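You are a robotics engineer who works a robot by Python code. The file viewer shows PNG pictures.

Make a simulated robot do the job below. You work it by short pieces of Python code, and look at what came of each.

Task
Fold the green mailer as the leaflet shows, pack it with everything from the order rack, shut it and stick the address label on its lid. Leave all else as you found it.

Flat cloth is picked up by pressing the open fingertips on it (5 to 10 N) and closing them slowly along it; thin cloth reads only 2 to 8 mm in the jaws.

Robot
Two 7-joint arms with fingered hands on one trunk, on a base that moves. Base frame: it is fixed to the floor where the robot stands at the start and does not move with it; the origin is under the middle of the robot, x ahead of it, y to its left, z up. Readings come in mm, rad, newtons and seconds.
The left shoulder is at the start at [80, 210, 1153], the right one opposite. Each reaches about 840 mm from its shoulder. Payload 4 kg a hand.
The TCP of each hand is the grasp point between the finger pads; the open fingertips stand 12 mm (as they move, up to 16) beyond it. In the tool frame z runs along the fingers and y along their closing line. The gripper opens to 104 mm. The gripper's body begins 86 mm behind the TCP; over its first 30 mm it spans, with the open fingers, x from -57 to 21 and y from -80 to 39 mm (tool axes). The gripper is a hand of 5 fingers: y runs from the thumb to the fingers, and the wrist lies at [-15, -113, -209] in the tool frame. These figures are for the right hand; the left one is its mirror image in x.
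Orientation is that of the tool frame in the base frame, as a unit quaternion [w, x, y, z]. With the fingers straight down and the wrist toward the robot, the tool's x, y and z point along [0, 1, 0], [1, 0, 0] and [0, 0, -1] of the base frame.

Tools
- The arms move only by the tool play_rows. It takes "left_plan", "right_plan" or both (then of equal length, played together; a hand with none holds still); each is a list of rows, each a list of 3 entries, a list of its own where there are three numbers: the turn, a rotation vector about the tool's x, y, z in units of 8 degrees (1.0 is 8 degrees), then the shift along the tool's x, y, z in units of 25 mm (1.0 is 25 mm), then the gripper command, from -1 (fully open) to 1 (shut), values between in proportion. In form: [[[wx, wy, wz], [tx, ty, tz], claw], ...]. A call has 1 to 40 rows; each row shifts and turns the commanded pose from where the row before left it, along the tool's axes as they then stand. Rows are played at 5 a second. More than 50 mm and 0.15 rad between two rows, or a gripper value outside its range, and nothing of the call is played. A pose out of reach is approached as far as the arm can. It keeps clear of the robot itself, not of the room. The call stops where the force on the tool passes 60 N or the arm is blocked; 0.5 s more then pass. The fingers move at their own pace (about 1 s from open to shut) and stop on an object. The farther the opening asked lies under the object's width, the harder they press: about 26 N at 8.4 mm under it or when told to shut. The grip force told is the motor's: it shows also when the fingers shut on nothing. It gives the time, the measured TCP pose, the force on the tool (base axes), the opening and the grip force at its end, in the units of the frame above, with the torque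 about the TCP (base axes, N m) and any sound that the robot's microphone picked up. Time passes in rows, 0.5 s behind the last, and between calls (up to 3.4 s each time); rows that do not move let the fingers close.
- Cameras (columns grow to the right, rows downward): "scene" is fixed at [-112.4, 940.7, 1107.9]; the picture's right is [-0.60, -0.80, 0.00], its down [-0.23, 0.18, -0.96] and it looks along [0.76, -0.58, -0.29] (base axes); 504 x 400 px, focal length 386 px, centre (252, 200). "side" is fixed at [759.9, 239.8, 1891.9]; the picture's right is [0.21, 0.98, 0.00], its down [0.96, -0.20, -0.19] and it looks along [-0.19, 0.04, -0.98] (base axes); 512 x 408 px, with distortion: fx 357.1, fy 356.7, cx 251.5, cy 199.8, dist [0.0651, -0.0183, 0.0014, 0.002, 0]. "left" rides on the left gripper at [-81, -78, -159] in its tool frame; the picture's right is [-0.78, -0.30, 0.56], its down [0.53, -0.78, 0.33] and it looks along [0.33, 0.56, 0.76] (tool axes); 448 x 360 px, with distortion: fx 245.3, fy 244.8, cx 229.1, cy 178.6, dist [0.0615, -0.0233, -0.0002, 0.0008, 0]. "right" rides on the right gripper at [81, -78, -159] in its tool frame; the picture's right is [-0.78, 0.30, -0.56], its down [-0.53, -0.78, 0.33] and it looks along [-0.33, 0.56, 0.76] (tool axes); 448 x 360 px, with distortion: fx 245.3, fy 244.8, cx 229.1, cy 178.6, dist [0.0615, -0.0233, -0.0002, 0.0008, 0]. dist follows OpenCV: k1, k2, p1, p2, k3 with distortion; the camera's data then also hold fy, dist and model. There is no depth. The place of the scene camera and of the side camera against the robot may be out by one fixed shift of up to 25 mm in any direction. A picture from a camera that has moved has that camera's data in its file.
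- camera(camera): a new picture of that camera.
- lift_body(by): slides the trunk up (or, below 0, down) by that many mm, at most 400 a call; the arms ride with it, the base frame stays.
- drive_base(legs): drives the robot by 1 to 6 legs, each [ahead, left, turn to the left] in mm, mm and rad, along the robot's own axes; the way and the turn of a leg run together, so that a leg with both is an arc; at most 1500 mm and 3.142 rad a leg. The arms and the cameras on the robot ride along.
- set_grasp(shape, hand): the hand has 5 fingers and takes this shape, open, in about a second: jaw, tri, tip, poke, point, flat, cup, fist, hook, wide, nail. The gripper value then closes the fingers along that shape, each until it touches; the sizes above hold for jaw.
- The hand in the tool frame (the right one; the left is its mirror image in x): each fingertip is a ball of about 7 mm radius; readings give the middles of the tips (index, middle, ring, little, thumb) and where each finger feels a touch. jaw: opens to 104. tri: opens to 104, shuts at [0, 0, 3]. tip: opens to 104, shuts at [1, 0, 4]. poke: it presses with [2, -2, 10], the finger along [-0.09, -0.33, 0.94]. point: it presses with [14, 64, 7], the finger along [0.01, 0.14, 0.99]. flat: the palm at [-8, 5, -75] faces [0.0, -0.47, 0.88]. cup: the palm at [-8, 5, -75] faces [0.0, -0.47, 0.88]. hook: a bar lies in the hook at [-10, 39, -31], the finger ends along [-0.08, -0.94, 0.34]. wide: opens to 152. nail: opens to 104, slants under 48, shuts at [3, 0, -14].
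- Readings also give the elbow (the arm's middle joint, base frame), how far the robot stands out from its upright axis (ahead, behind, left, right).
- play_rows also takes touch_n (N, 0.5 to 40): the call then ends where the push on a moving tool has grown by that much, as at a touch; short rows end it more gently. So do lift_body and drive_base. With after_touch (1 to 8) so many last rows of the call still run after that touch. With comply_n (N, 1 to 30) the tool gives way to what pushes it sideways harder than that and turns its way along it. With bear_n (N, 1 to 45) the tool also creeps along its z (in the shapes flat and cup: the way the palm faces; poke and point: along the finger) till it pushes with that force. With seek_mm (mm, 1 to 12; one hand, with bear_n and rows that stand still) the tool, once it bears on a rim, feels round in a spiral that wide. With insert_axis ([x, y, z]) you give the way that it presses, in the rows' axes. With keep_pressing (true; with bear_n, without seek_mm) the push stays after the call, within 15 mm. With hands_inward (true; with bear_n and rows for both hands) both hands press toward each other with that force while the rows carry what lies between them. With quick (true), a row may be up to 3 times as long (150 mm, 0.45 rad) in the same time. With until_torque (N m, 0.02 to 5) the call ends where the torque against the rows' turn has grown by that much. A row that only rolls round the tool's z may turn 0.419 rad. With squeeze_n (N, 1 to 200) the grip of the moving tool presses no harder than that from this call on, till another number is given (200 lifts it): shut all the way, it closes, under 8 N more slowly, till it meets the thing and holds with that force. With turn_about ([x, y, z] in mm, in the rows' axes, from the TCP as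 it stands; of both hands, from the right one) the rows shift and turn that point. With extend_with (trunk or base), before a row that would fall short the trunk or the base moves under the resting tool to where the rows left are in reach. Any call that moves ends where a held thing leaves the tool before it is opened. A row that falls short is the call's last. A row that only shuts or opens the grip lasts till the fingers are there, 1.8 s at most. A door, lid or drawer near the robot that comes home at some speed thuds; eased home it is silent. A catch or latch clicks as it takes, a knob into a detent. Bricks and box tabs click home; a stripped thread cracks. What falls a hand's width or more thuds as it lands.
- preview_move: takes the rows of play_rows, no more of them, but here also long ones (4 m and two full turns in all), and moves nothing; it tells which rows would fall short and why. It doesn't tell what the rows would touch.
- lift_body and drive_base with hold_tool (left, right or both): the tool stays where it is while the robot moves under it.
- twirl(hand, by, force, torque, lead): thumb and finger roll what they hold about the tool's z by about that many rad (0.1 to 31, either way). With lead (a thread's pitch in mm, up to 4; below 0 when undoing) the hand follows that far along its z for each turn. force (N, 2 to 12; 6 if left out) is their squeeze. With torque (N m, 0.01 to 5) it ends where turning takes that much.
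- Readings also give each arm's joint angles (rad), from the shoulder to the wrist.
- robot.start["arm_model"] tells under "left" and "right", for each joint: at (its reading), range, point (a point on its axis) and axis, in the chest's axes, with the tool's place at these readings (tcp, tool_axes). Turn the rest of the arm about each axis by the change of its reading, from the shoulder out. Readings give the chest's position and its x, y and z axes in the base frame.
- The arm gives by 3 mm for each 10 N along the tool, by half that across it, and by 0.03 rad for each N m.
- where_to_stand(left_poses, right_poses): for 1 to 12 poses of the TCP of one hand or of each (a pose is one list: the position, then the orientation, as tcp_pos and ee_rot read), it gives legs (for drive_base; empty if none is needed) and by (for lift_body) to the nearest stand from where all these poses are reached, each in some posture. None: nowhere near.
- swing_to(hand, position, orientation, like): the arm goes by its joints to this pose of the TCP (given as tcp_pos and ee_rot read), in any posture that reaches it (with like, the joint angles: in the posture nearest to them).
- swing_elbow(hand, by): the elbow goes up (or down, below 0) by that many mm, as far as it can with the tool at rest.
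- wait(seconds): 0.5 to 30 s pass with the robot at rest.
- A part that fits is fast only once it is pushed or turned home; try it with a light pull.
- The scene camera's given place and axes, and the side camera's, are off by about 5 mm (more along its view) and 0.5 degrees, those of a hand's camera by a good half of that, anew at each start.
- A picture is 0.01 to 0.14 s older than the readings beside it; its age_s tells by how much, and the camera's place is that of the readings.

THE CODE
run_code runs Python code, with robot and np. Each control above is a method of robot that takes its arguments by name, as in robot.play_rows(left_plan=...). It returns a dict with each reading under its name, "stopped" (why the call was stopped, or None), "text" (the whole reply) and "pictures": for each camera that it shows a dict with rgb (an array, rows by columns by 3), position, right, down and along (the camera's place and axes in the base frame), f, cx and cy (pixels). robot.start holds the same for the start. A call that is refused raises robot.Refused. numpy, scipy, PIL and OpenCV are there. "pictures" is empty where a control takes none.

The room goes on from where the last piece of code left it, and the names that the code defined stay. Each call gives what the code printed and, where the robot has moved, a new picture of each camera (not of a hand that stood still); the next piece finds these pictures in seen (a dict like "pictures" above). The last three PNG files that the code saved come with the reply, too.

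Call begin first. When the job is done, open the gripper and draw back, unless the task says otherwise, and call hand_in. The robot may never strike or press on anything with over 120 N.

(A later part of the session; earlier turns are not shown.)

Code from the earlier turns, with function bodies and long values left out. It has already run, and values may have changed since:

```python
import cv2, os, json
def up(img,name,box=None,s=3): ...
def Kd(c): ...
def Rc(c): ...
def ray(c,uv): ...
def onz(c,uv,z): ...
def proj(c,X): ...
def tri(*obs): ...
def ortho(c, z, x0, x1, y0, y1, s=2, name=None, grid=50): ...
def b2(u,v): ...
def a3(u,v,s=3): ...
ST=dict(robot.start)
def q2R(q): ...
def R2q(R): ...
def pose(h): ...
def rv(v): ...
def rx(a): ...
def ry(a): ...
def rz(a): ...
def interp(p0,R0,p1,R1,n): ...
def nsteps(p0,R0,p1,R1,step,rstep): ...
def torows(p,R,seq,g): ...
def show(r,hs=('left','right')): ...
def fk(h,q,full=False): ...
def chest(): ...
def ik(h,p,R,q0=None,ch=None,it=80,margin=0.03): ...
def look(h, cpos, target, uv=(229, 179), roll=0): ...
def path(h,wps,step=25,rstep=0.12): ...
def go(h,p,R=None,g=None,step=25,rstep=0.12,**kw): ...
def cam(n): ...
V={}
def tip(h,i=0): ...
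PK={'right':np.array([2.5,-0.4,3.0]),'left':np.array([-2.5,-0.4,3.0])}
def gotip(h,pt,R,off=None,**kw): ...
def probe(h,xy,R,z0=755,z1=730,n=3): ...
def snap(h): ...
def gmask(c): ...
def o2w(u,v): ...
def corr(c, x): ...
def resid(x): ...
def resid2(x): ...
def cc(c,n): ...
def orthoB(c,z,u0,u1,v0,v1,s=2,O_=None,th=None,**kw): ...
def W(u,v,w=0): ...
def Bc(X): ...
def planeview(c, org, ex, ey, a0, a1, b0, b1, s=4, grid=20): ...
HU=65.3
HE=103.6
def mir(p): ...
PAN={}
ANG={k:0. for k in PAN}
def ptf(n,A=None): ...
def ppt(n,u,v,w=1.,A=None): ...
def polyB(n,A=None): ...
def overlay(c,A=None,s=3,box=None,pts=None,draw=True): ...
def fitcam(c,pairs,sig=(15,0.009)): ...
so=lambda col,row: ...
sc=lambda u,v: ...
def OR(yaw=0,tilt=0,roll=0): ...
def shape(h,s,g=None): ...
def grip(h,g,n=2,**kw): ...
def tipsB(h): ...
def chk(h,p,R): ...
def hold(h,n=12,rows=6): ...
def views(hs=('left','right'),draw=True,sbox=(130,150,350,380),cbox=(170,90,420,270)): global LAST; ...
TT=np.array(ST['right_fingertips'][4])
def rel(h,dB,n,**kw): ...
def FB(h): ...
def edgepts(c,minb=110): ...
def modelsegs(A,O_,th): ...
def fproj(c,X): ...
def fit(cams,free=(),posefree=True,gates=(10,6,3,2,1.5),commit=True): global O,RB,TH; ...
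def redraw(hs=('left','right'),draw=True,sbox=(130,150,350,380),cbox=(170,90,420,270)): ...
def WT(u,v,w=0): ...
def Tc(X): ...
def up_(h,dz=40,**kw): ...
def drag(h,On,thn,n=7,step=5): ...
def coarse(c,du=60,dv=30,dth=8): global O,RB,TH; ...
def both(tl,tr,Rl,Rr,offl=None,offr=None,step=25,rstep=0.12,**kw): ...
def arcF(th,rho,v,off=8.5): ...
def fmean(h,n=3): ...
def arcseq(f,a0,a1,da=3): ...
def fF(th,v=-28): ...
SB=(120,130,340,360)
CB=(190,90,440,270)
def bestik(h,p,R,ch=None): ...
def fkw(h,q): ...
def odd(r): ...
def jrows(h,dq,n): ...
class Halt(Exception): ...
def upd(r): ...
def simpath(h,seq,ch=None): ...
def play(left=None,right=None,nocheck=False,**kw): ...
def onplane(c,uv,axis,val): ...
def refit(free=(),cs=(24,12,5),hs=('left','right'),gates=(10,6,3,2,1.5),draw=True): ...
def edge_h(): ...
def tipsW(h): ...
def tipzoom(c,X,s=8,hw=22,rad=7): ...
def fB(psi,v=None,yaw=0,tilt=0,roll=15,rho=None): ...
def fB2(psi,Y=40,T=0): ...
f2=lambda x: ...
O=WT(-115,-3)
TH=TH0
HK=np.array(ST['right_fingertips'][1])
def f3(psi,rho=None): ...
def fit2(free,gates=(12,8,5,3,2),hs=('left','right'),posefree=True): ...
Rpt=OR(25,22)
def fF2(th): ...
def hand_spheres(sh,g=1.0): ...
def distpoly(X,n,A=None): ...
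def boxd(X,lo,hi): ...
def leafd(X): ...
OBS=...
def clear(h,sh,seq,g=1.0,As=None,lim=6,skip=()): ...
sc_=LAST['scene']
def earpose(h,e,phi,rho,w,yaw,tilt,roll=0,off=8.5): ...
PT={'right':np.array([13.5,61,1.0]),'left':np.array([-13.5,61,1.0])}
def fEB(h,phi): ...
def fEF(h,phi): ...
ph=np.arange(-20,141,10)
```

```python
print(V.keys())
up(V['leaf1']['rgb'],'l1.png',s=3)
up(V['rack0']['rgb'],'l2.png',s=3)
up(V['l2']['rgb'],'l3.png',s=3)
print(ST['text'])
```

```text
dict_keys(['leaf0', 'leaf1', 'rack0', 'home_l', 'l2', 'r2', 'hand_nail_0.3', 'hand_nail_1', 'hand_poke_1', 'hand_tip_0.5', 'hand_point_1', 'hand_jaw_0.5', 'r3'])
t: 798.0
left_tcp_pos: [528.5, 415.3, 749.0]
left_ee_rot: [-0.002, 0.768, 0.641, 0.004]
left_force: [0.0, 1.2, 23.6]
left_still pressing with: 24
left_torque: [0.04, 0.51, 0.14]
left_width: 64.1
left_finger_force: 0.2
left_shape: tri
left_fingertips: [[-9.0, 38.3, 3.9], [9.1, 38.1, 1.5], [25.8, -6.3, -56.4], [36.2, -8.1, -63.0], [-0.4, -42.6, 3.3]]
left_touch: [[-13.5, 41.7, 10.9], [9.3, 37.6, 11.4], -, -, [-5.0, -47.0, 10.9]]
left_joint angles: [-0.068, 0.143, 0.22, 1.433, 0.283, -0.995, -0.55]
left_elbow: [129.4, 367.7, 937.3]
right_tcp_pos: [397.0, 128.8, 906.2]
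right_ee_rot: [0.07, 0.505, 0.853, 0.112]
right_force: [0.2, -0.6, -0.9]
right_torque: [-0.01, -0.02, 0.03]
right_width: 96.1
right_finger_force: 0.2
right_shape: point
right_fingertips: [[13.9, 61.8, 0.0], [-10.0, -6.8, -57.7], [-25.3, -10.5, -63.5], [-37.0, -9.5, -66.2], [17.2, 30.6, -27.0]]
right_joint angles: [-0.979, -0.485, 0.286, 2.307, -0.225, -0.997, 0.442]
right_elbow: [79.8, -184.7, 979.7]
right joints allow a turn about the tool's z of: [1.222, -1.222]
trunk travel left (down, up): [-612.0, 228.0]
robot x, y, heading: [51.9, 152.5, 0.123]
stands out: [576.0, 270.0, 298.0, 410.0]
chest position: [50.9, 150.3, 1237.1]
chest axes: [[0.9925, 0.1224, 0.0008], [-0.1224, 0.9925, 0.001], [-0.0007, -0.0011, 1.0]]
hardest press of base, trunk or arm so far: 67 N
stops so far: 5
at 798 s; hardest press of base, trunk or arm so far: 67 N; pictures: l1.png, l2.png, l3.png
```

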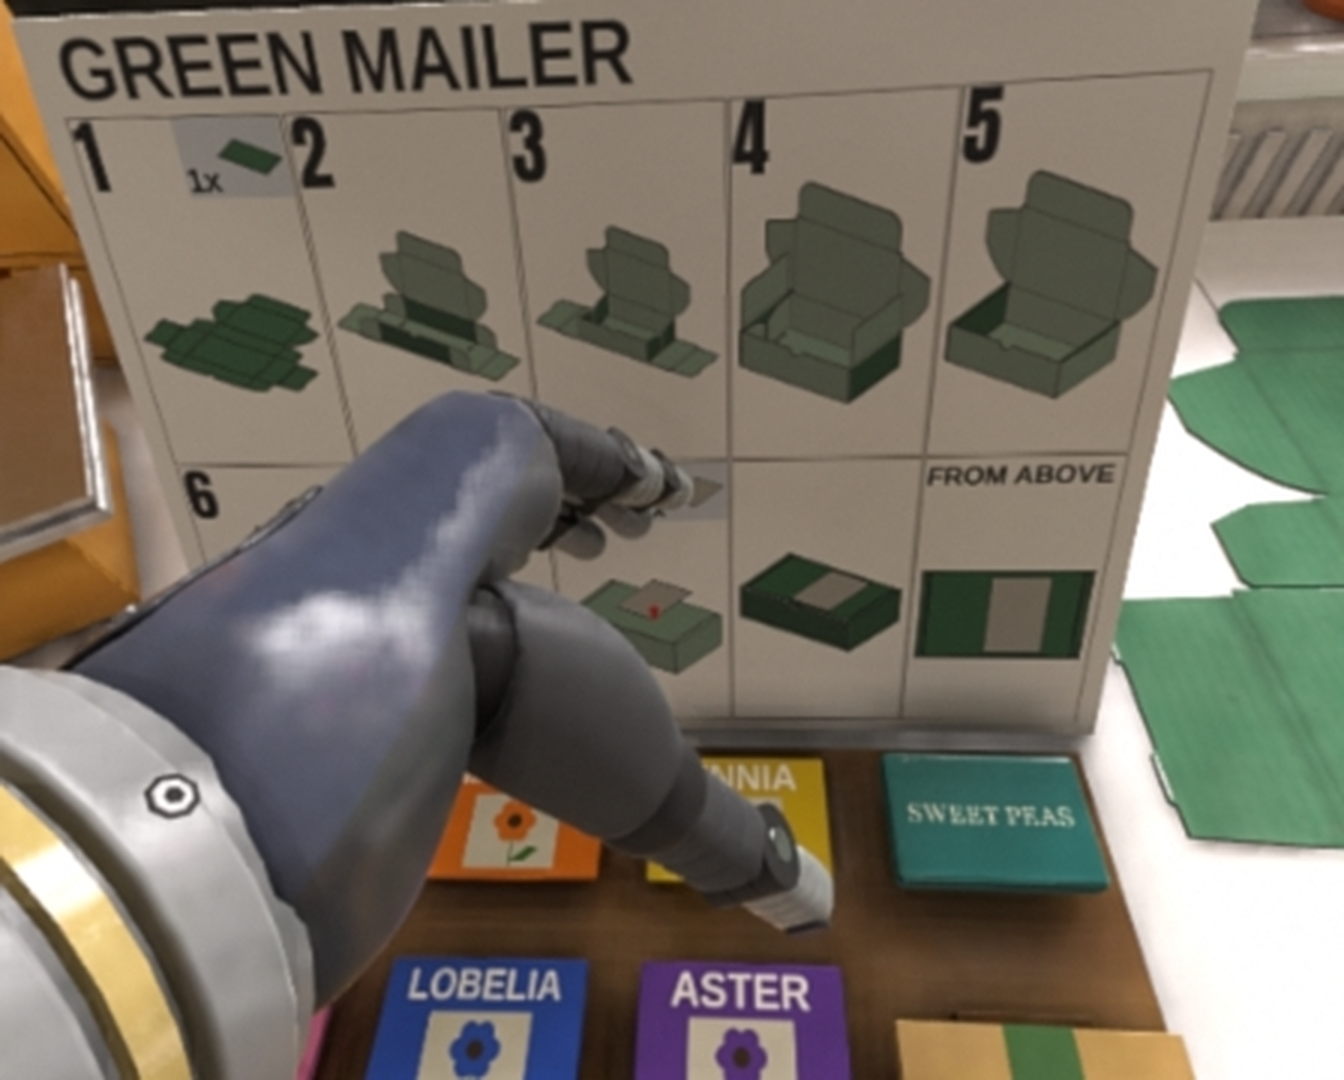

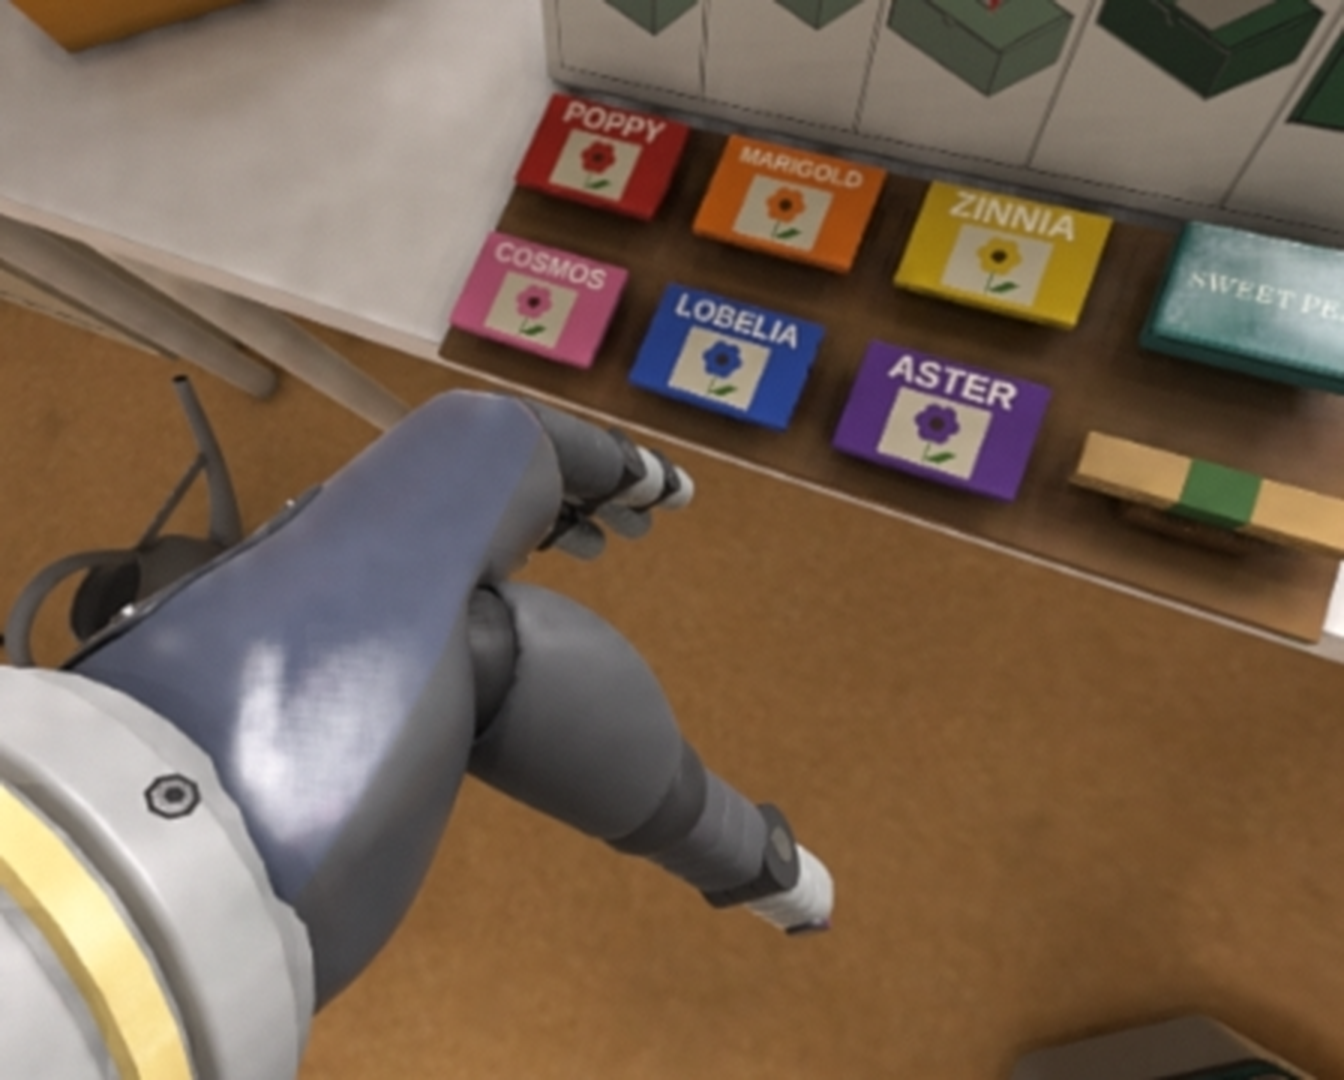

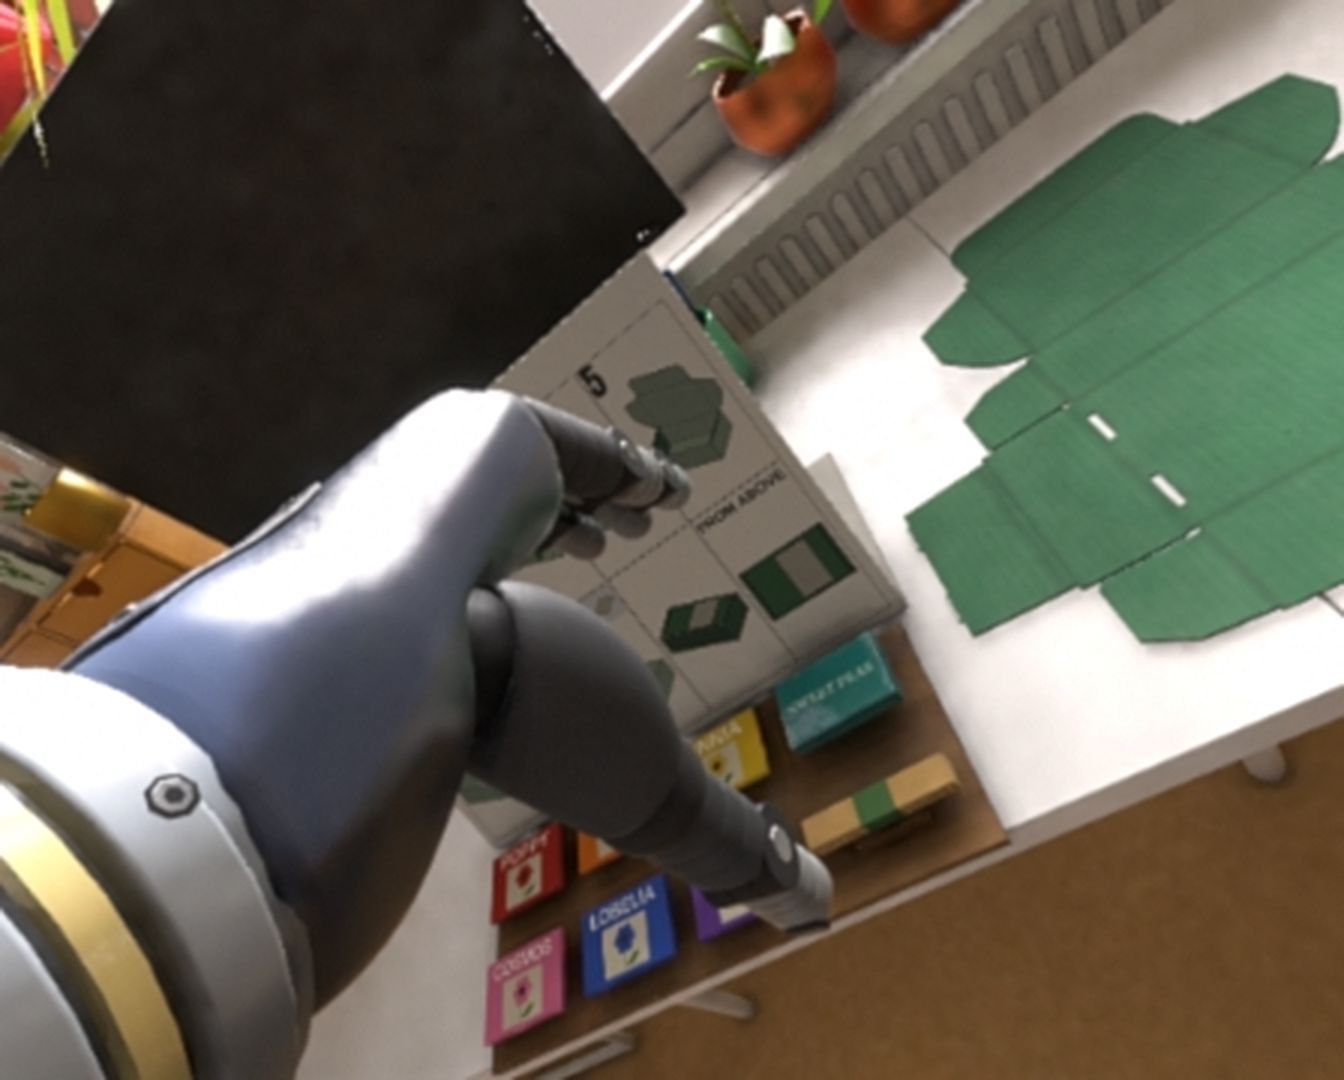

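```python
shape('right','jaw'); shape('right','wide')
WD={}
for g in (-1,-0.8,-0.6,-0.4,-0.2,0,0.2,0.4,0.6):
    grip('right',g,2); WD[g]=np.array(ST['right_fingertips']); print(g,ST['right_width'],WD[g].tolist())
grip('right',-1,3)
c=cam('right'); up(c['rgb'],'b.png',s=2)
print(ST['left_force'],ST['t'])
```

```text
-1 151.3 [[5.9, 83.6, -14.1], [-10.7, 82.1, -12.9], [-28.1, 82.3, -16.8], [-44.9, 74.2, -33.4], [1.0, -84.4, -16.2]]
-0.8 136.3 [[5.6, 73.8, -6.5], [-11.3, 74.9, -6.4], [-28.1, 76.1, -10.0], [-43.7, 72.5, -31.5], [0.0, -73.5, -7.0]]
-0.6 121.7 [[7.0, 67.4, -2.1], [-11.3, 68.1, -0.9], [-26.6, 69.2, -4.4], [-43.2, 64.6, -24.2], [0.2, -68.7, -4.4]]
-0.4 106.2 [[5.6, 59.9, 1.8], [-10.7, 59.8, 3.7], [-26.8, 60.7, -1.6], [-42.9, 58.1, -20.1], [0.3, -58.8, 2.2]]
-0.2 96.1 [[5.7, 49.8, 6.3], [-10.9, 52.9, 3.7], [-27.2, 52.8, -0.3], [-42.9, 53.5, -16.7], [-0.1, -52.4, 3.5]]
0 76.0 [[5.6, 44.3, 4.0], [-11.4, 45.0, 4.4], [-27.2, 45.8, -0.6], [-41.3, 45.8, -14.4], [0.9, -46.6, 3.1]]
0.2 60.8 [[6.9, 37.1, 4.5], [-10.9, 37.0, 4.3], [-26.0, 38.5, 0.2], [-42.4, 40.5, -12.8], [-0.1, -37.8, 2.3]]
0.4 45.5 [[6.2, 28.7, 4.2], [-11.4, 30.1, 4.1], [-27.8, 31.3, -0.2], [-41.5, 33.1, -12.6], [-0.2, -29.4, 3.7]]
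0.6 28.8 [[5.8, 23.1, 4.3], [-11.7, 21.6, 3.9], [-26.6, 23.0, -0.2], [-42.3, 24.7, -12.3], [0.9, -21.6, 3.2]]
[0.1, 0.7, 23.2] 812.9
at 813 s; hardest press of base, trunk or arm so far: 67 N; pictures: scene, right, side, b.png
```

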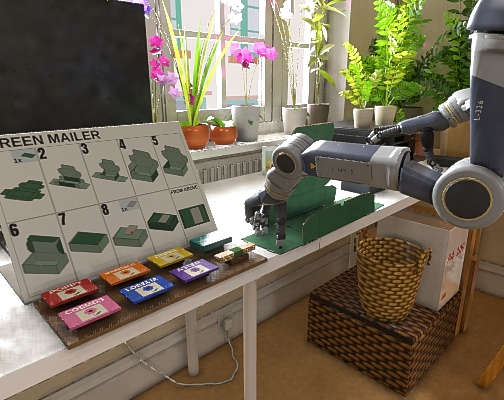

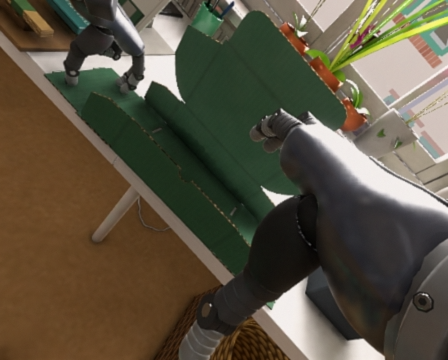

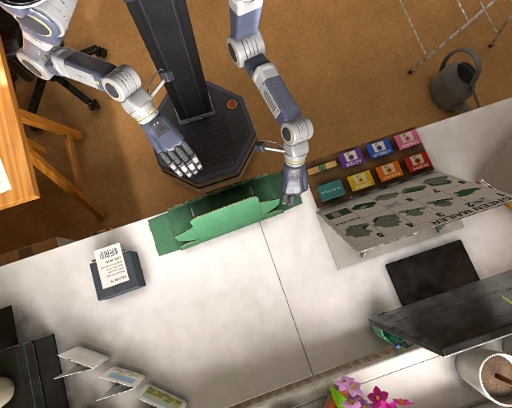

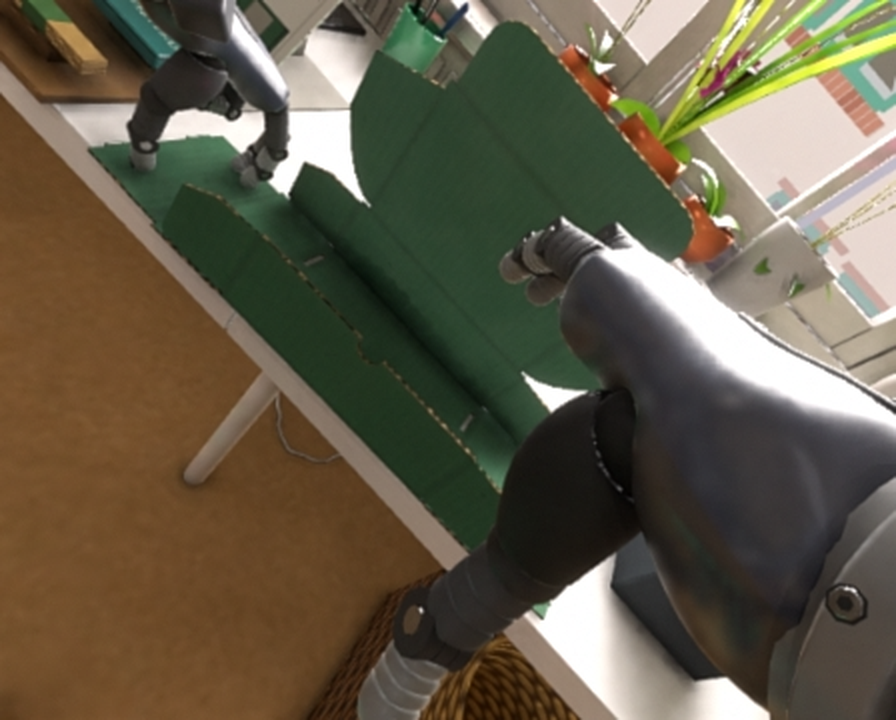

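```python
_hs0=hand_spheres
def wa(g): return np.interp(g,[-1,-.8,-.6,1],[84,75,68,7.3])
def wg(a): return float(np.interp(a,[7.3,68,75,84],[1,-.6,-.8,-1]))
def wz(a): return np.interp(a,[20,52,60,68,75,84],[4,4,2,-3,-7,-15])
def hand_spheres(sh,g=1.0):
    if sh!='wide': return _hs0(sh,g)
    a=wa(g)
    if a<=59: return _hs0('jaw',1-(a-7)/26)
    nm,C,r=_hs0('jaw',-1);C=C.copy()
    for i,n in enumerate(nm):
        if n[0] in 'ft':
            s=np.clip((C[i,2]+78)/82,0,1);sg=-1 if n.startswith('thumb') else 1
            C[i,1]+=sg*(a-59)*s;C[i,2]+=(wz(a)-3)*s
    return nm,C,r
def earsq(h,phi,hu=62.5,amin=24,rho0=46,w=38,du=-1.5,dv=0,a=None):
    sv=1 if h=='left' else -1;t=np.radians(phi)
    if a is None:
        a=hu-rho0*np.sin(t)+8.5*np.cos(t);rho=rho0
        if a<amin or phi>90: a=amin;rho=(hu+8.5*np.cos(t)-a)/np.sin(t)
    else: rho=rho0
    v=HE+rho*np.cos(t)+8.5*np.sin(t)+dv
    tilt=np.interp(phi,[0,60],[0,10]);roll=np.interp(phi,[0,90],[8,4])
    yaw=sv*np.degrees(np.arctan2(6,2*a))
    R=OR(yaw,tilt,-sv*roll);mid=np.array([-sv*3,0,wz(a)-0.5])
    return (W(du,sv*v,w)-R@mid,R),wg(a)
def clear2(h,sh,seq,gs,As=None,lim=6,skip=()):
    best={}
    for k,(s,g) in enumerate(zip(seq,gs)):
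        for key,(d,_) in clear(h,sh,[s],g,[As[k]] if As else None,lim,skip).items():
            if key not in best or d<best[key][0]: best[key]=(d,k)
    return best
ANG['front']=94;ANG['back']=95
for h in('right','left'):
    ph=np.arange(0,146,10);S=[earsq(h,p) for p in ph];s=h[0].upper()
    As=[{**ANG,'earF'+s:p,'earB'+s:p} for p in ph]
    print(h,clear2(h,'wide',[x[0] for x in S],[x[1] for x in S],As))
    for p,(x,g) in list(zip(ph,S))[::2]:
        a=wa(g);sx=1 if h=='right' else -1
        print(p,round(g,2),Bc(x[0]+x[1]@[6*sx,a,wz(a)]),Bc(x[0]+x[1]@[0,-a,wz(a)-1]))
    p0=earsq(h,0,a=82,dv=35)[0]
    print(simpath(h,path(h,[(p0[0]+[0,0,90],p0[1]),p0])+[x[0] for x in S]))
```

```text
right {('thumb', 'earFR'): (-9.0, 12), ('thumbtip', 'earFR'): (-8.0, 12), ('f0', 'earBR'): (-4.3, 14), ('tip0', 'earBR'): (-3.8, 14), ('f1', 'earBR'): (-0.5, 0), ('tip1', 'earBR'): (-1.3, 0)}
0 -0.69 [  69.57 -149.56   37.92] [ -72.57 -149.64   38.08]
20 -0.25 [  53.25 -149.69   41.06] [ -56.25 -149.78   34.94]
40 0.15 [  37.81 -144.25   42.41] [ -40.81 -144.36   33.59]
60 0.48 [  25.21 -133.89   42.46] [ -28.21 -134.04   33.54]
80 0.56 [  22.37 -118.95   41.91] [ -25.37 -119.09   34.09]
100 0.56 [  22.38 -105.38   41.88] [ -25.38 -105.51   34.12]
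120 0.56 [ 22.38 -91.12  41.88] [-25.38 -91.25  34.12]
140 0.56 [ 22.38 -70.87  41.88] [-25.38 -71.01  34.12]
(np.float64(-0.7731721759901294), np.float64(0.31096498729256083), np.float64(0.22201881018092812), array([-1.15,  0.13,  0.83,  1.49, -0.43, -0.82,  0.57]))
left {('thumb', 'earFL'): (-9.0, 12), ('thumbtip', 'earFL'): (-8.0, 12), ('f0', 'earBL'): (-4.3, 14), ('tip0', 'earBL'): (-3.8, 14), ('f1', 'earBL'): (-0.5, 0), ('tip1', 'earBL'): (-1.3, 0)}
0 -0.69 [ 69.57 149.56  37.92] [-72.57 149.64  38.08]
20 -0.25 [ 53.25 149.69  41.06] [-56.25 149.78  34.94]
40 0.15 [ 37.81 144.25  42.41] [-40.81 144.36  33.59]
60 0.48 [ 25.21 133.89  42.46] [-28.21 134.04  33.54]
80 0.56 [ 22.37 118.95  41.91] [-25.37 119.09  34.09]
100 0.56 [ 22.38 105.38  41.88] [-25.38 105.51  34.12]
120 0.56 [22.38 91.12 41.88] [-25.38  91.25  34.12]
140 0.56 [22.38 70.87 41.88] [-25.38  71.01  34.12]
(np.float64(-0.8035918878653922), np.float64(0.7600489746477241), np.float64(0.22521881987009248), array([-0.43,  0.09, -0.  ,  1.49, -0.48, -0.89,  0.78]))
at 813 s; hardest press of base, trunk or arm so far: 67 N; pictures: none, as the robot has not moved
```

```python
def spheresB(h,sh,g,p,R):
    nm,C,r=hand_spheres(sh,g)
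    if h=='left': C=C*[-1,1,1]
    return nm,Bc(p+C@R.T),r
def pushed(h,sh,seq,gs,e,A0=None,a0=0,amax=178):
    A=dict(ANG if A0 is None else A0);out=[];a=a0
    for (p,R),g in zip(seq,gs):
        nm,X,r=spheresB(h,sh,g,p,R)
        while a<amax:
            A[e]=a
            if (distpoly(X,e,A)-r).min()>=-0.2:break
            a+=1
        out.append(a)
    return out
def earsq(h,phi,hu=62.5,amin=21,rho0=46,w=41,du=-1.5,dv=0,a=None,tl=2,yk=1.0):
    sv=1 if h=='left' else -1;t=np.radians(phi)
    if a is None:
        a=hu-rho0*np.sin(t)+8.5*np.cos(t);rho=rho0
        if a<amin or phi>90: a=amin;rho=(hu+8.5*np.cos(t)-a)/np.sin(t)
    else: rho=rho0
    v=HE+rho*np.cos(t)+8.5*np.sin(t)+dv
    tilt=np.interp(phi,[0,60],[0,tl]);roll=np.interp(phi,[0,90],[8,6])
    yaw=sv*np.degrees(np.arctan2(6,2*a))*yk
    R=OR(yaw,tilt,-sv*roll);mid=np.array([-sv*3,0,wz(a)-0.5])
    return (W(du,sv*v,w)-R@mid,R),wg(a)
h='right';ph=np.arange(0,141,5)
for kw in(dict(),dict(amin=24),dict(amin=24,du=0),dict(amin=26,du=0,w=38)):
    S=[earsq(h,p,**kw) for p in ph];sq=[x[0] for x in S];gs=[x[1] for x in S]
    f_=pushed(h,'wide',sq,gs,'earFR');b_=pushed(h,'wide',sq,gs,'earBR')
    print(kw);print(f_[::2],f_[-1]);print(b_[::2],b_[-1])
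    print(clear2(h,'wide',sq,gs,[{**ANG,'earFR':x,'earBR':y} for x,y in zip(f_,b_)],lim=8))
```

```text
{}
[0, 8, 18, 28, 38, 48, 58, 69, 80, 94, 109, 123, 135, 146, 154] 154
[1, 11, 20, 30, 40, 50, 60, 70, 80, 90, 99, 112, 125, 138, 148] 148
{('thumb', 'earFR'): (-0.2, 25), ('thumbtip', 'earFR'): (-0.2, 12), ('f0', 'earBR'): (-0.2, 24), ('tip0', 'earBR'): (-0.2, 4), ('f1', 'earBR'): (1.9, 0), ('tip1', 'earBR'): (-0.0, 0)}
{'amin': 24}
[0, 8, 18, 28, 38, 48, 58, 69, 79, 94, 109, 124, 136, 147, 156] 156
[1, 11, 20, 30, 40, 50, 60, 70, 80, 90, 99, 112, 126, 138, 149] 149
{('thumb', 'earFR'): (-0.2, 17), ('thumbtip', 'earFR'): (-0.2, 12), ('f0', 'earBR'): (-0.2, 27), ('tip0', 'earBR'): (-0.2, 4), ('f1', 'earBR'): (1.9, 0), ('tip1', 'earBR'): (-0.0, 0)}
{'amin': 24, 'du': 0}
[0, 10, 20, 30, 39, 49, 59, 69, 80, 94, 108, 122, 134, 145, 154] 154
[0, 9, 19, 29, 39, 49, 59, 69, 79, 89, 100, 113, 127, 140, 150] 150
{('thumb', 'earFR'): (-0.1, 23), ('thumbtip', 'earFR'): (-0.2, 8), ('f0', 'earBR'): (-0.2, 22), ('tip0', 'earBR'): (-0.2, 18), ('f1', 'earBR'): (2.1, 0), ('tip1', 'earBR'): (0.4, 0)}
{'amin': 26, 'du': 0, 'w': 38}
[0, 10, 20, 30, 40, 50, 60, 70, 80, 94, 108, 122, 135, 146, 155] 155
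[0, 9, 19, 29, 39, 49, 59, 69, 79, 89, 100, 113, 127, 140, 150] 150
{('thumb', 'earFR'): (-0.2, 20), ('thumbtip', 'earFR'): (-0.2, 15), ('f0', 'earBR'): (-0.2, 28), ('tip0', 'earBR'): (-0.2, 18), ('f1', 'earBR'): (0.6, 0), ('tip1', 'earBR'): (0.1, 0)}
at 813 s; hardest press of base, trunk or arm so far: 67 N; pictures: none, as the robot has not moved
```

```python
KW=dict(amin=24,du=0)
h='right'
(p0,R0),g0=earsq(h,0,a=82,dv=35,**KW)
(p1,R1),_=earsq(h,0,a=82,dv=0,**KW)
sq=path(h,[(p0+[0,0,100],R0),(p0,R0),(p1,R1)])
print(clear(h,'wide',sq,g0,lim=5))
play(right=sq,gr=g0)
print(tipsB(h))
views(('right',),True,SB,CB)
```

```text
{('f0', 'dustR'): (2.9, 6), ('tip0', 'dustR'): (-0.7, 6)}
t=816.4 stop=None
 right p=[581.8, 57.9, 759.7] F=[2.1, -4.8, 2.0] T=[0.09, 0.18, 0.28] w=148.6 ff=0.0
  left_still pressing with: 24
  left_touch: [[-12.8, 38.6, 11.4], [8.8, 37.1, 10.3], None, None, [1.6, -48.3, 11.0]]
  right_touch: [None, None, None, None, [2.0, -63.4, -22.2]]
  right joints allow a turn about the tool's z of: [2.618, -2.443]
  hardest press of base, trunk or arm so far: 67 N
  stops so far: 5
  err right [ 1.45 -5.13 -1.69] [0.03 0.27 0.27]
[[  82.2  -153.86   38.22]
 [  82.23 -171.34   35.34]
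 [  82.01 -187.89   35.92]
 [  75.63 -208.53   55.42]
 [ -81.24 -158.94   38.82]]
at 817 s; hardest press of base, trunk or arm so far: 67 N; pictures: scene, right, side, a.png, b.png
```

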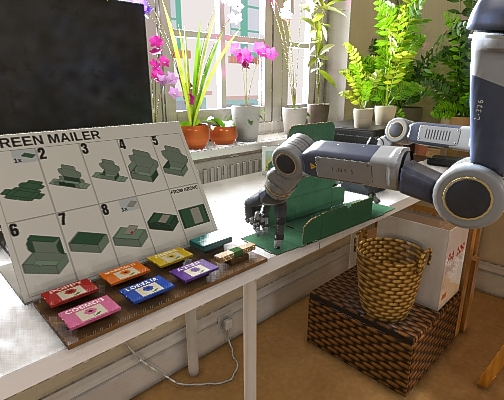

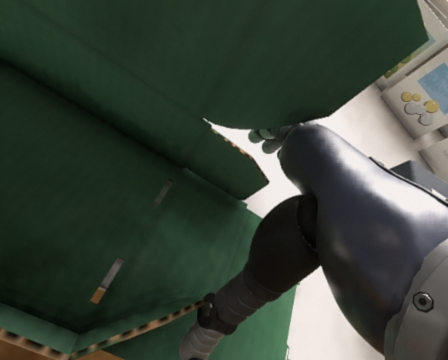

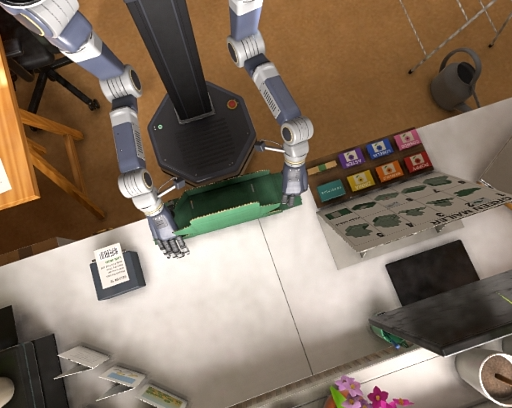

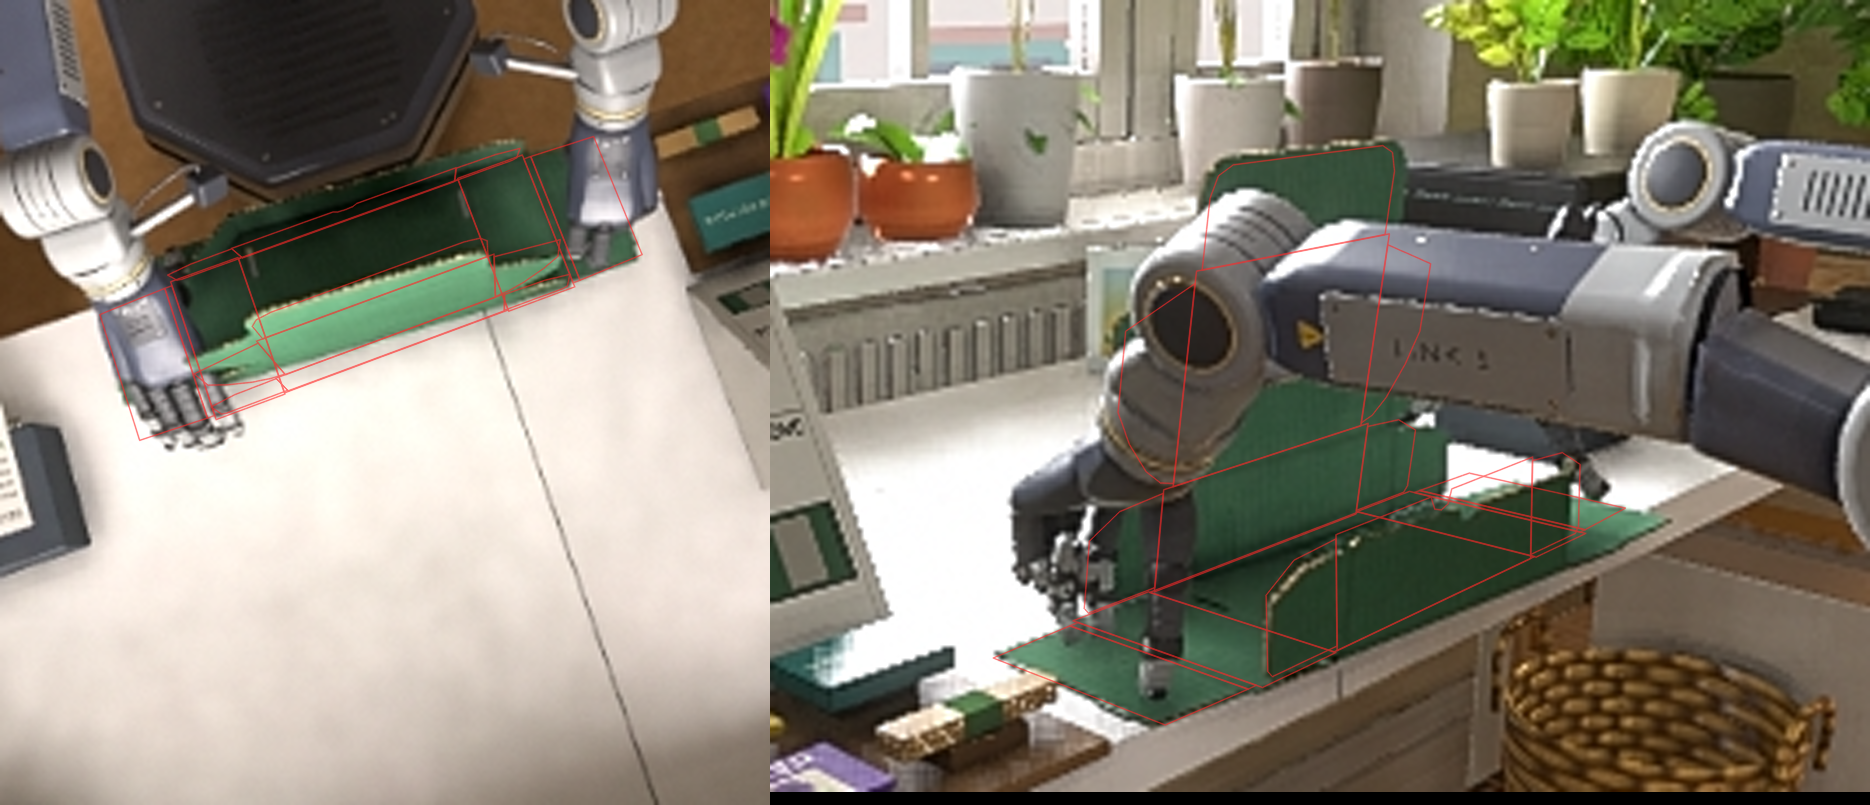

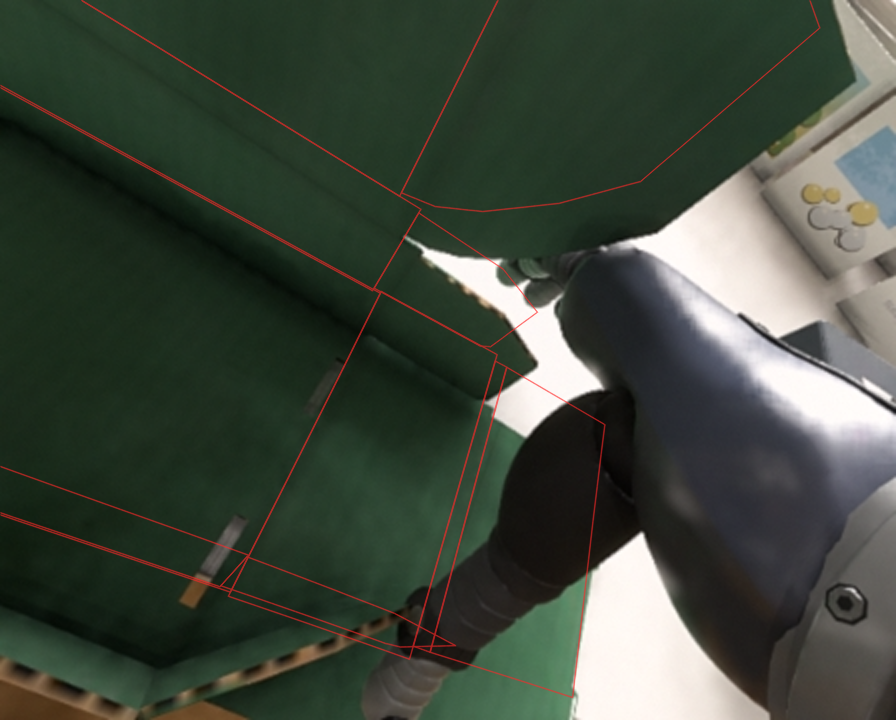

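```python
ANG['earFR']=35
TH0_=TH;O_old=O.copy()
# rotate guess about the holder
TH=TH-3.5;RB=rz(TH);O=O_old+rz(TH0_)@[0,208,0]-RB@[0,208,0]
fit2(('back','front','earFR','earBR'),hs=('left','right'))
print(tipsB('right'));print(tipsB('left'));print(ST['right_force'])
```

```text
fit [543.16 211.48   4.18] {'back': 93.0, 'front': 90.4, 'earFR': 40.9, 'earBR': -7.1} rms 0.84 [340, 515, 575, 275]
T [-126.54    1.11    0.  ] 4.180202899641831
[[ 108.52 -147.75   38.22]
 [ 109.87 -165.18   35.34]
 [ 110.89 -181.7    35.92]
 [ 106.1  -202.76   55.42]
 [ -54.08 -165.15   38.82]]
[[ 33.86 186.77  10.44]
 [ 39.5  203.35  13.22]
 [  0.55 230.38  71.14]
 [  1.44 240.83  77.84]
 [-38.78 218.69  12.2 ]]
[2.1, -4.8, 2.0]
at 817 s; hardest press of base, trunk or arm so far: 67 N; pictures: a.png, b.png
```

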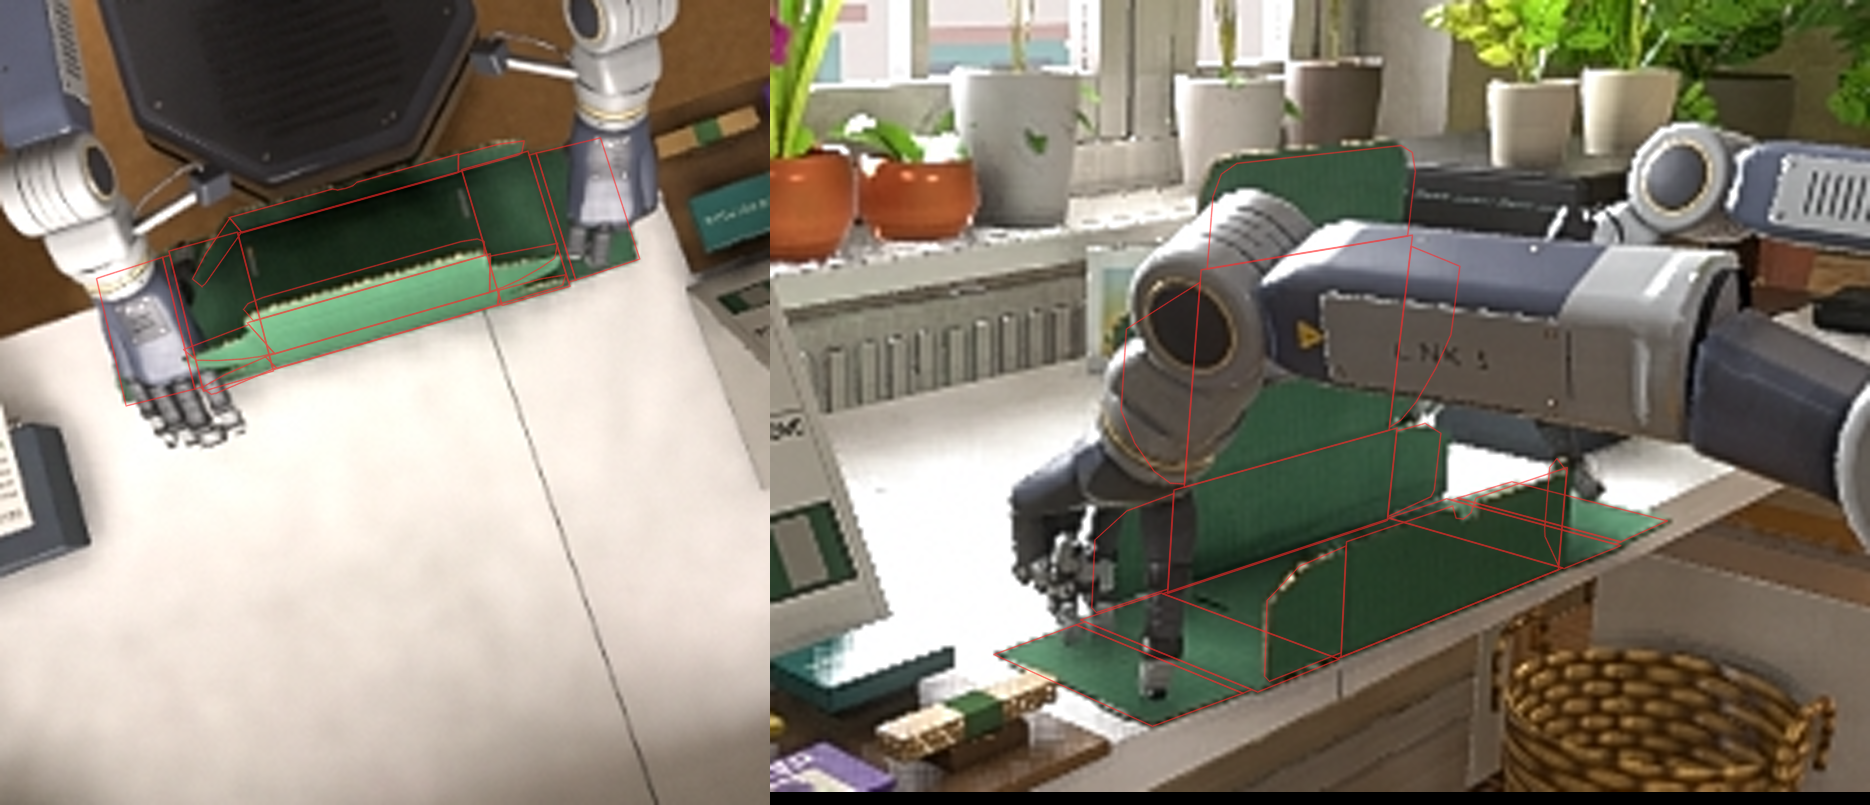

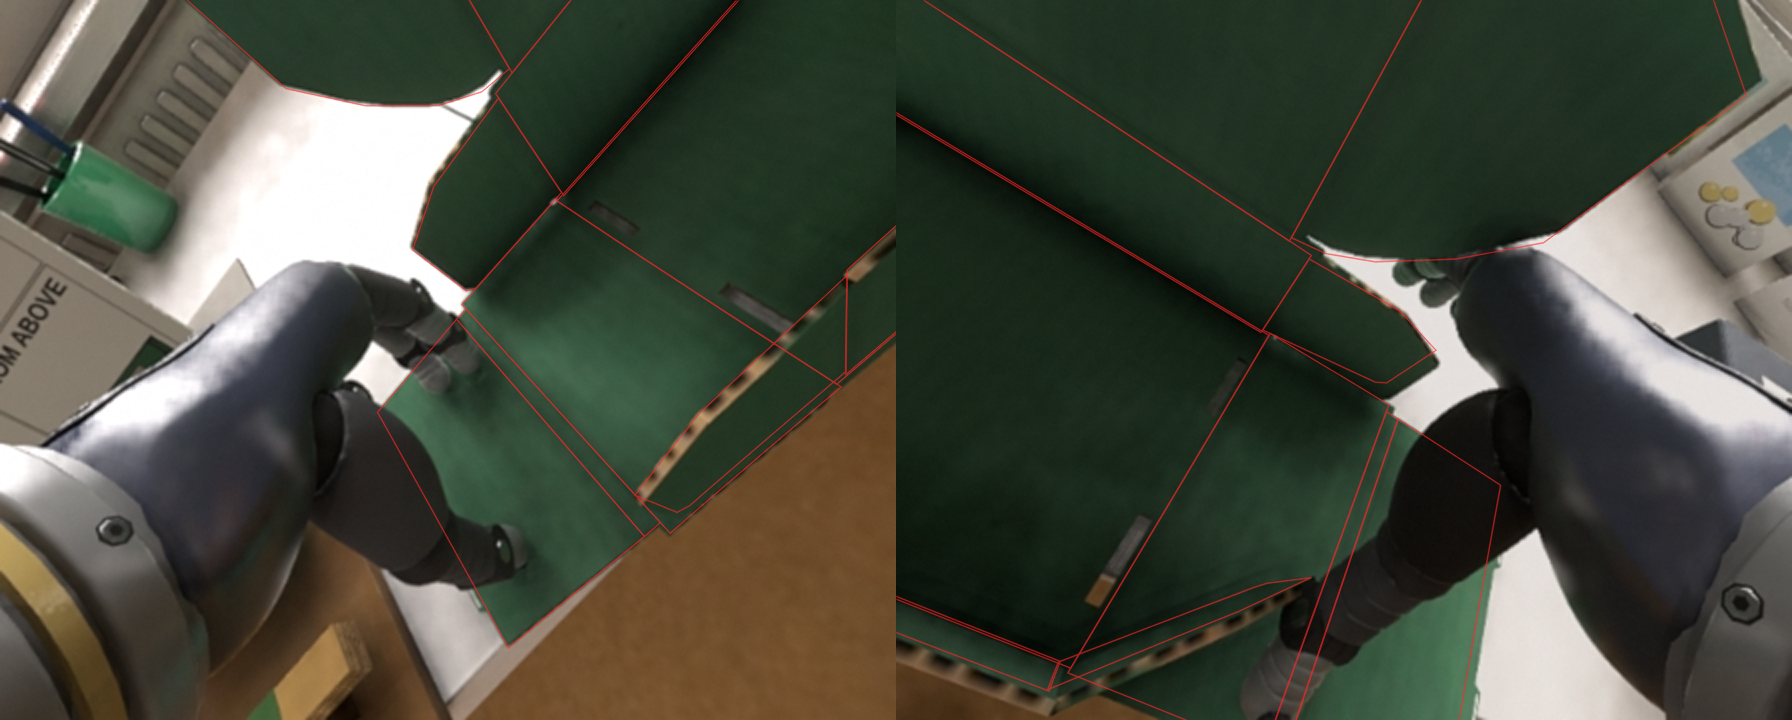

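```python
def guard(h,sh,seq,g,allow=(),lim=2,As=None):
    gs=g if hasattr(g,'__len__') else [g]*len(seq)
    b=clear2(h,sh,seq,gs,As,lim=6);bad={k:v for k,v in b.items() if v[0]<lim and k[1] not in allow and k not in allow}
    print('clear',h,b)
    if bad: print('BAD',bad);raise Halt()
h='right'
p,R=pose(h)
go(h,p+RB@[-6,-32,0],R,step=10,quiet=True)
(p0,R0),g0=earsq(h,0,a=82,dv=35,**KW)
go(h,p0,R0,g=g0,step=12)
ANG['earFR']=15;ANG['earBR']=0
fit2(('back','front','earFR','earBR'),hs=('left','right'))
print(tipsB('right'))
```

```text
t=819.0 stop=None
 right p=[555.4, 26.6, 761.1] F=[0.8, -0.7, 0.7] T=[0.0, 0.03, -0.01] w=148.2 ff=0.0
  left_still pressing with: 24
  left_touch: [[-12.5, 39.5, 11.2], [8.6, 36.5, 10.7], None, None, [0.5, -48.1, 11.7]]
  right joints allow a turn about the tool's z of: [3.142, -2.967]
  hardest press of base, trunk or arm so far: 67 N
  stops so far: 5
  err right [-1.26  0.29 -0.29] [-0.21 -0.3  -0.24]
fit [543.26 211.78   4.2 ] {'back': 92.6, 'front': 90.3, 'earFR': 21.1, 'earBR': -4.9} rms 0.84 [347, 555, 590, 347]
T [-126.41    1.4     0.  ] 4.195814280731637
[[  80.02 -184.16   40.37]
 [  79.92 -201.66   37.58]
 [  79.54 -218.2    38.25]
 [  72.79 -238.68   57.8 ]
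 [ -83.82 -184.18   40.04]]
at 819 s; hardest press of base, trunk or arm so far: 67 N; pictures: scene, right, side, a.png, b.png
```

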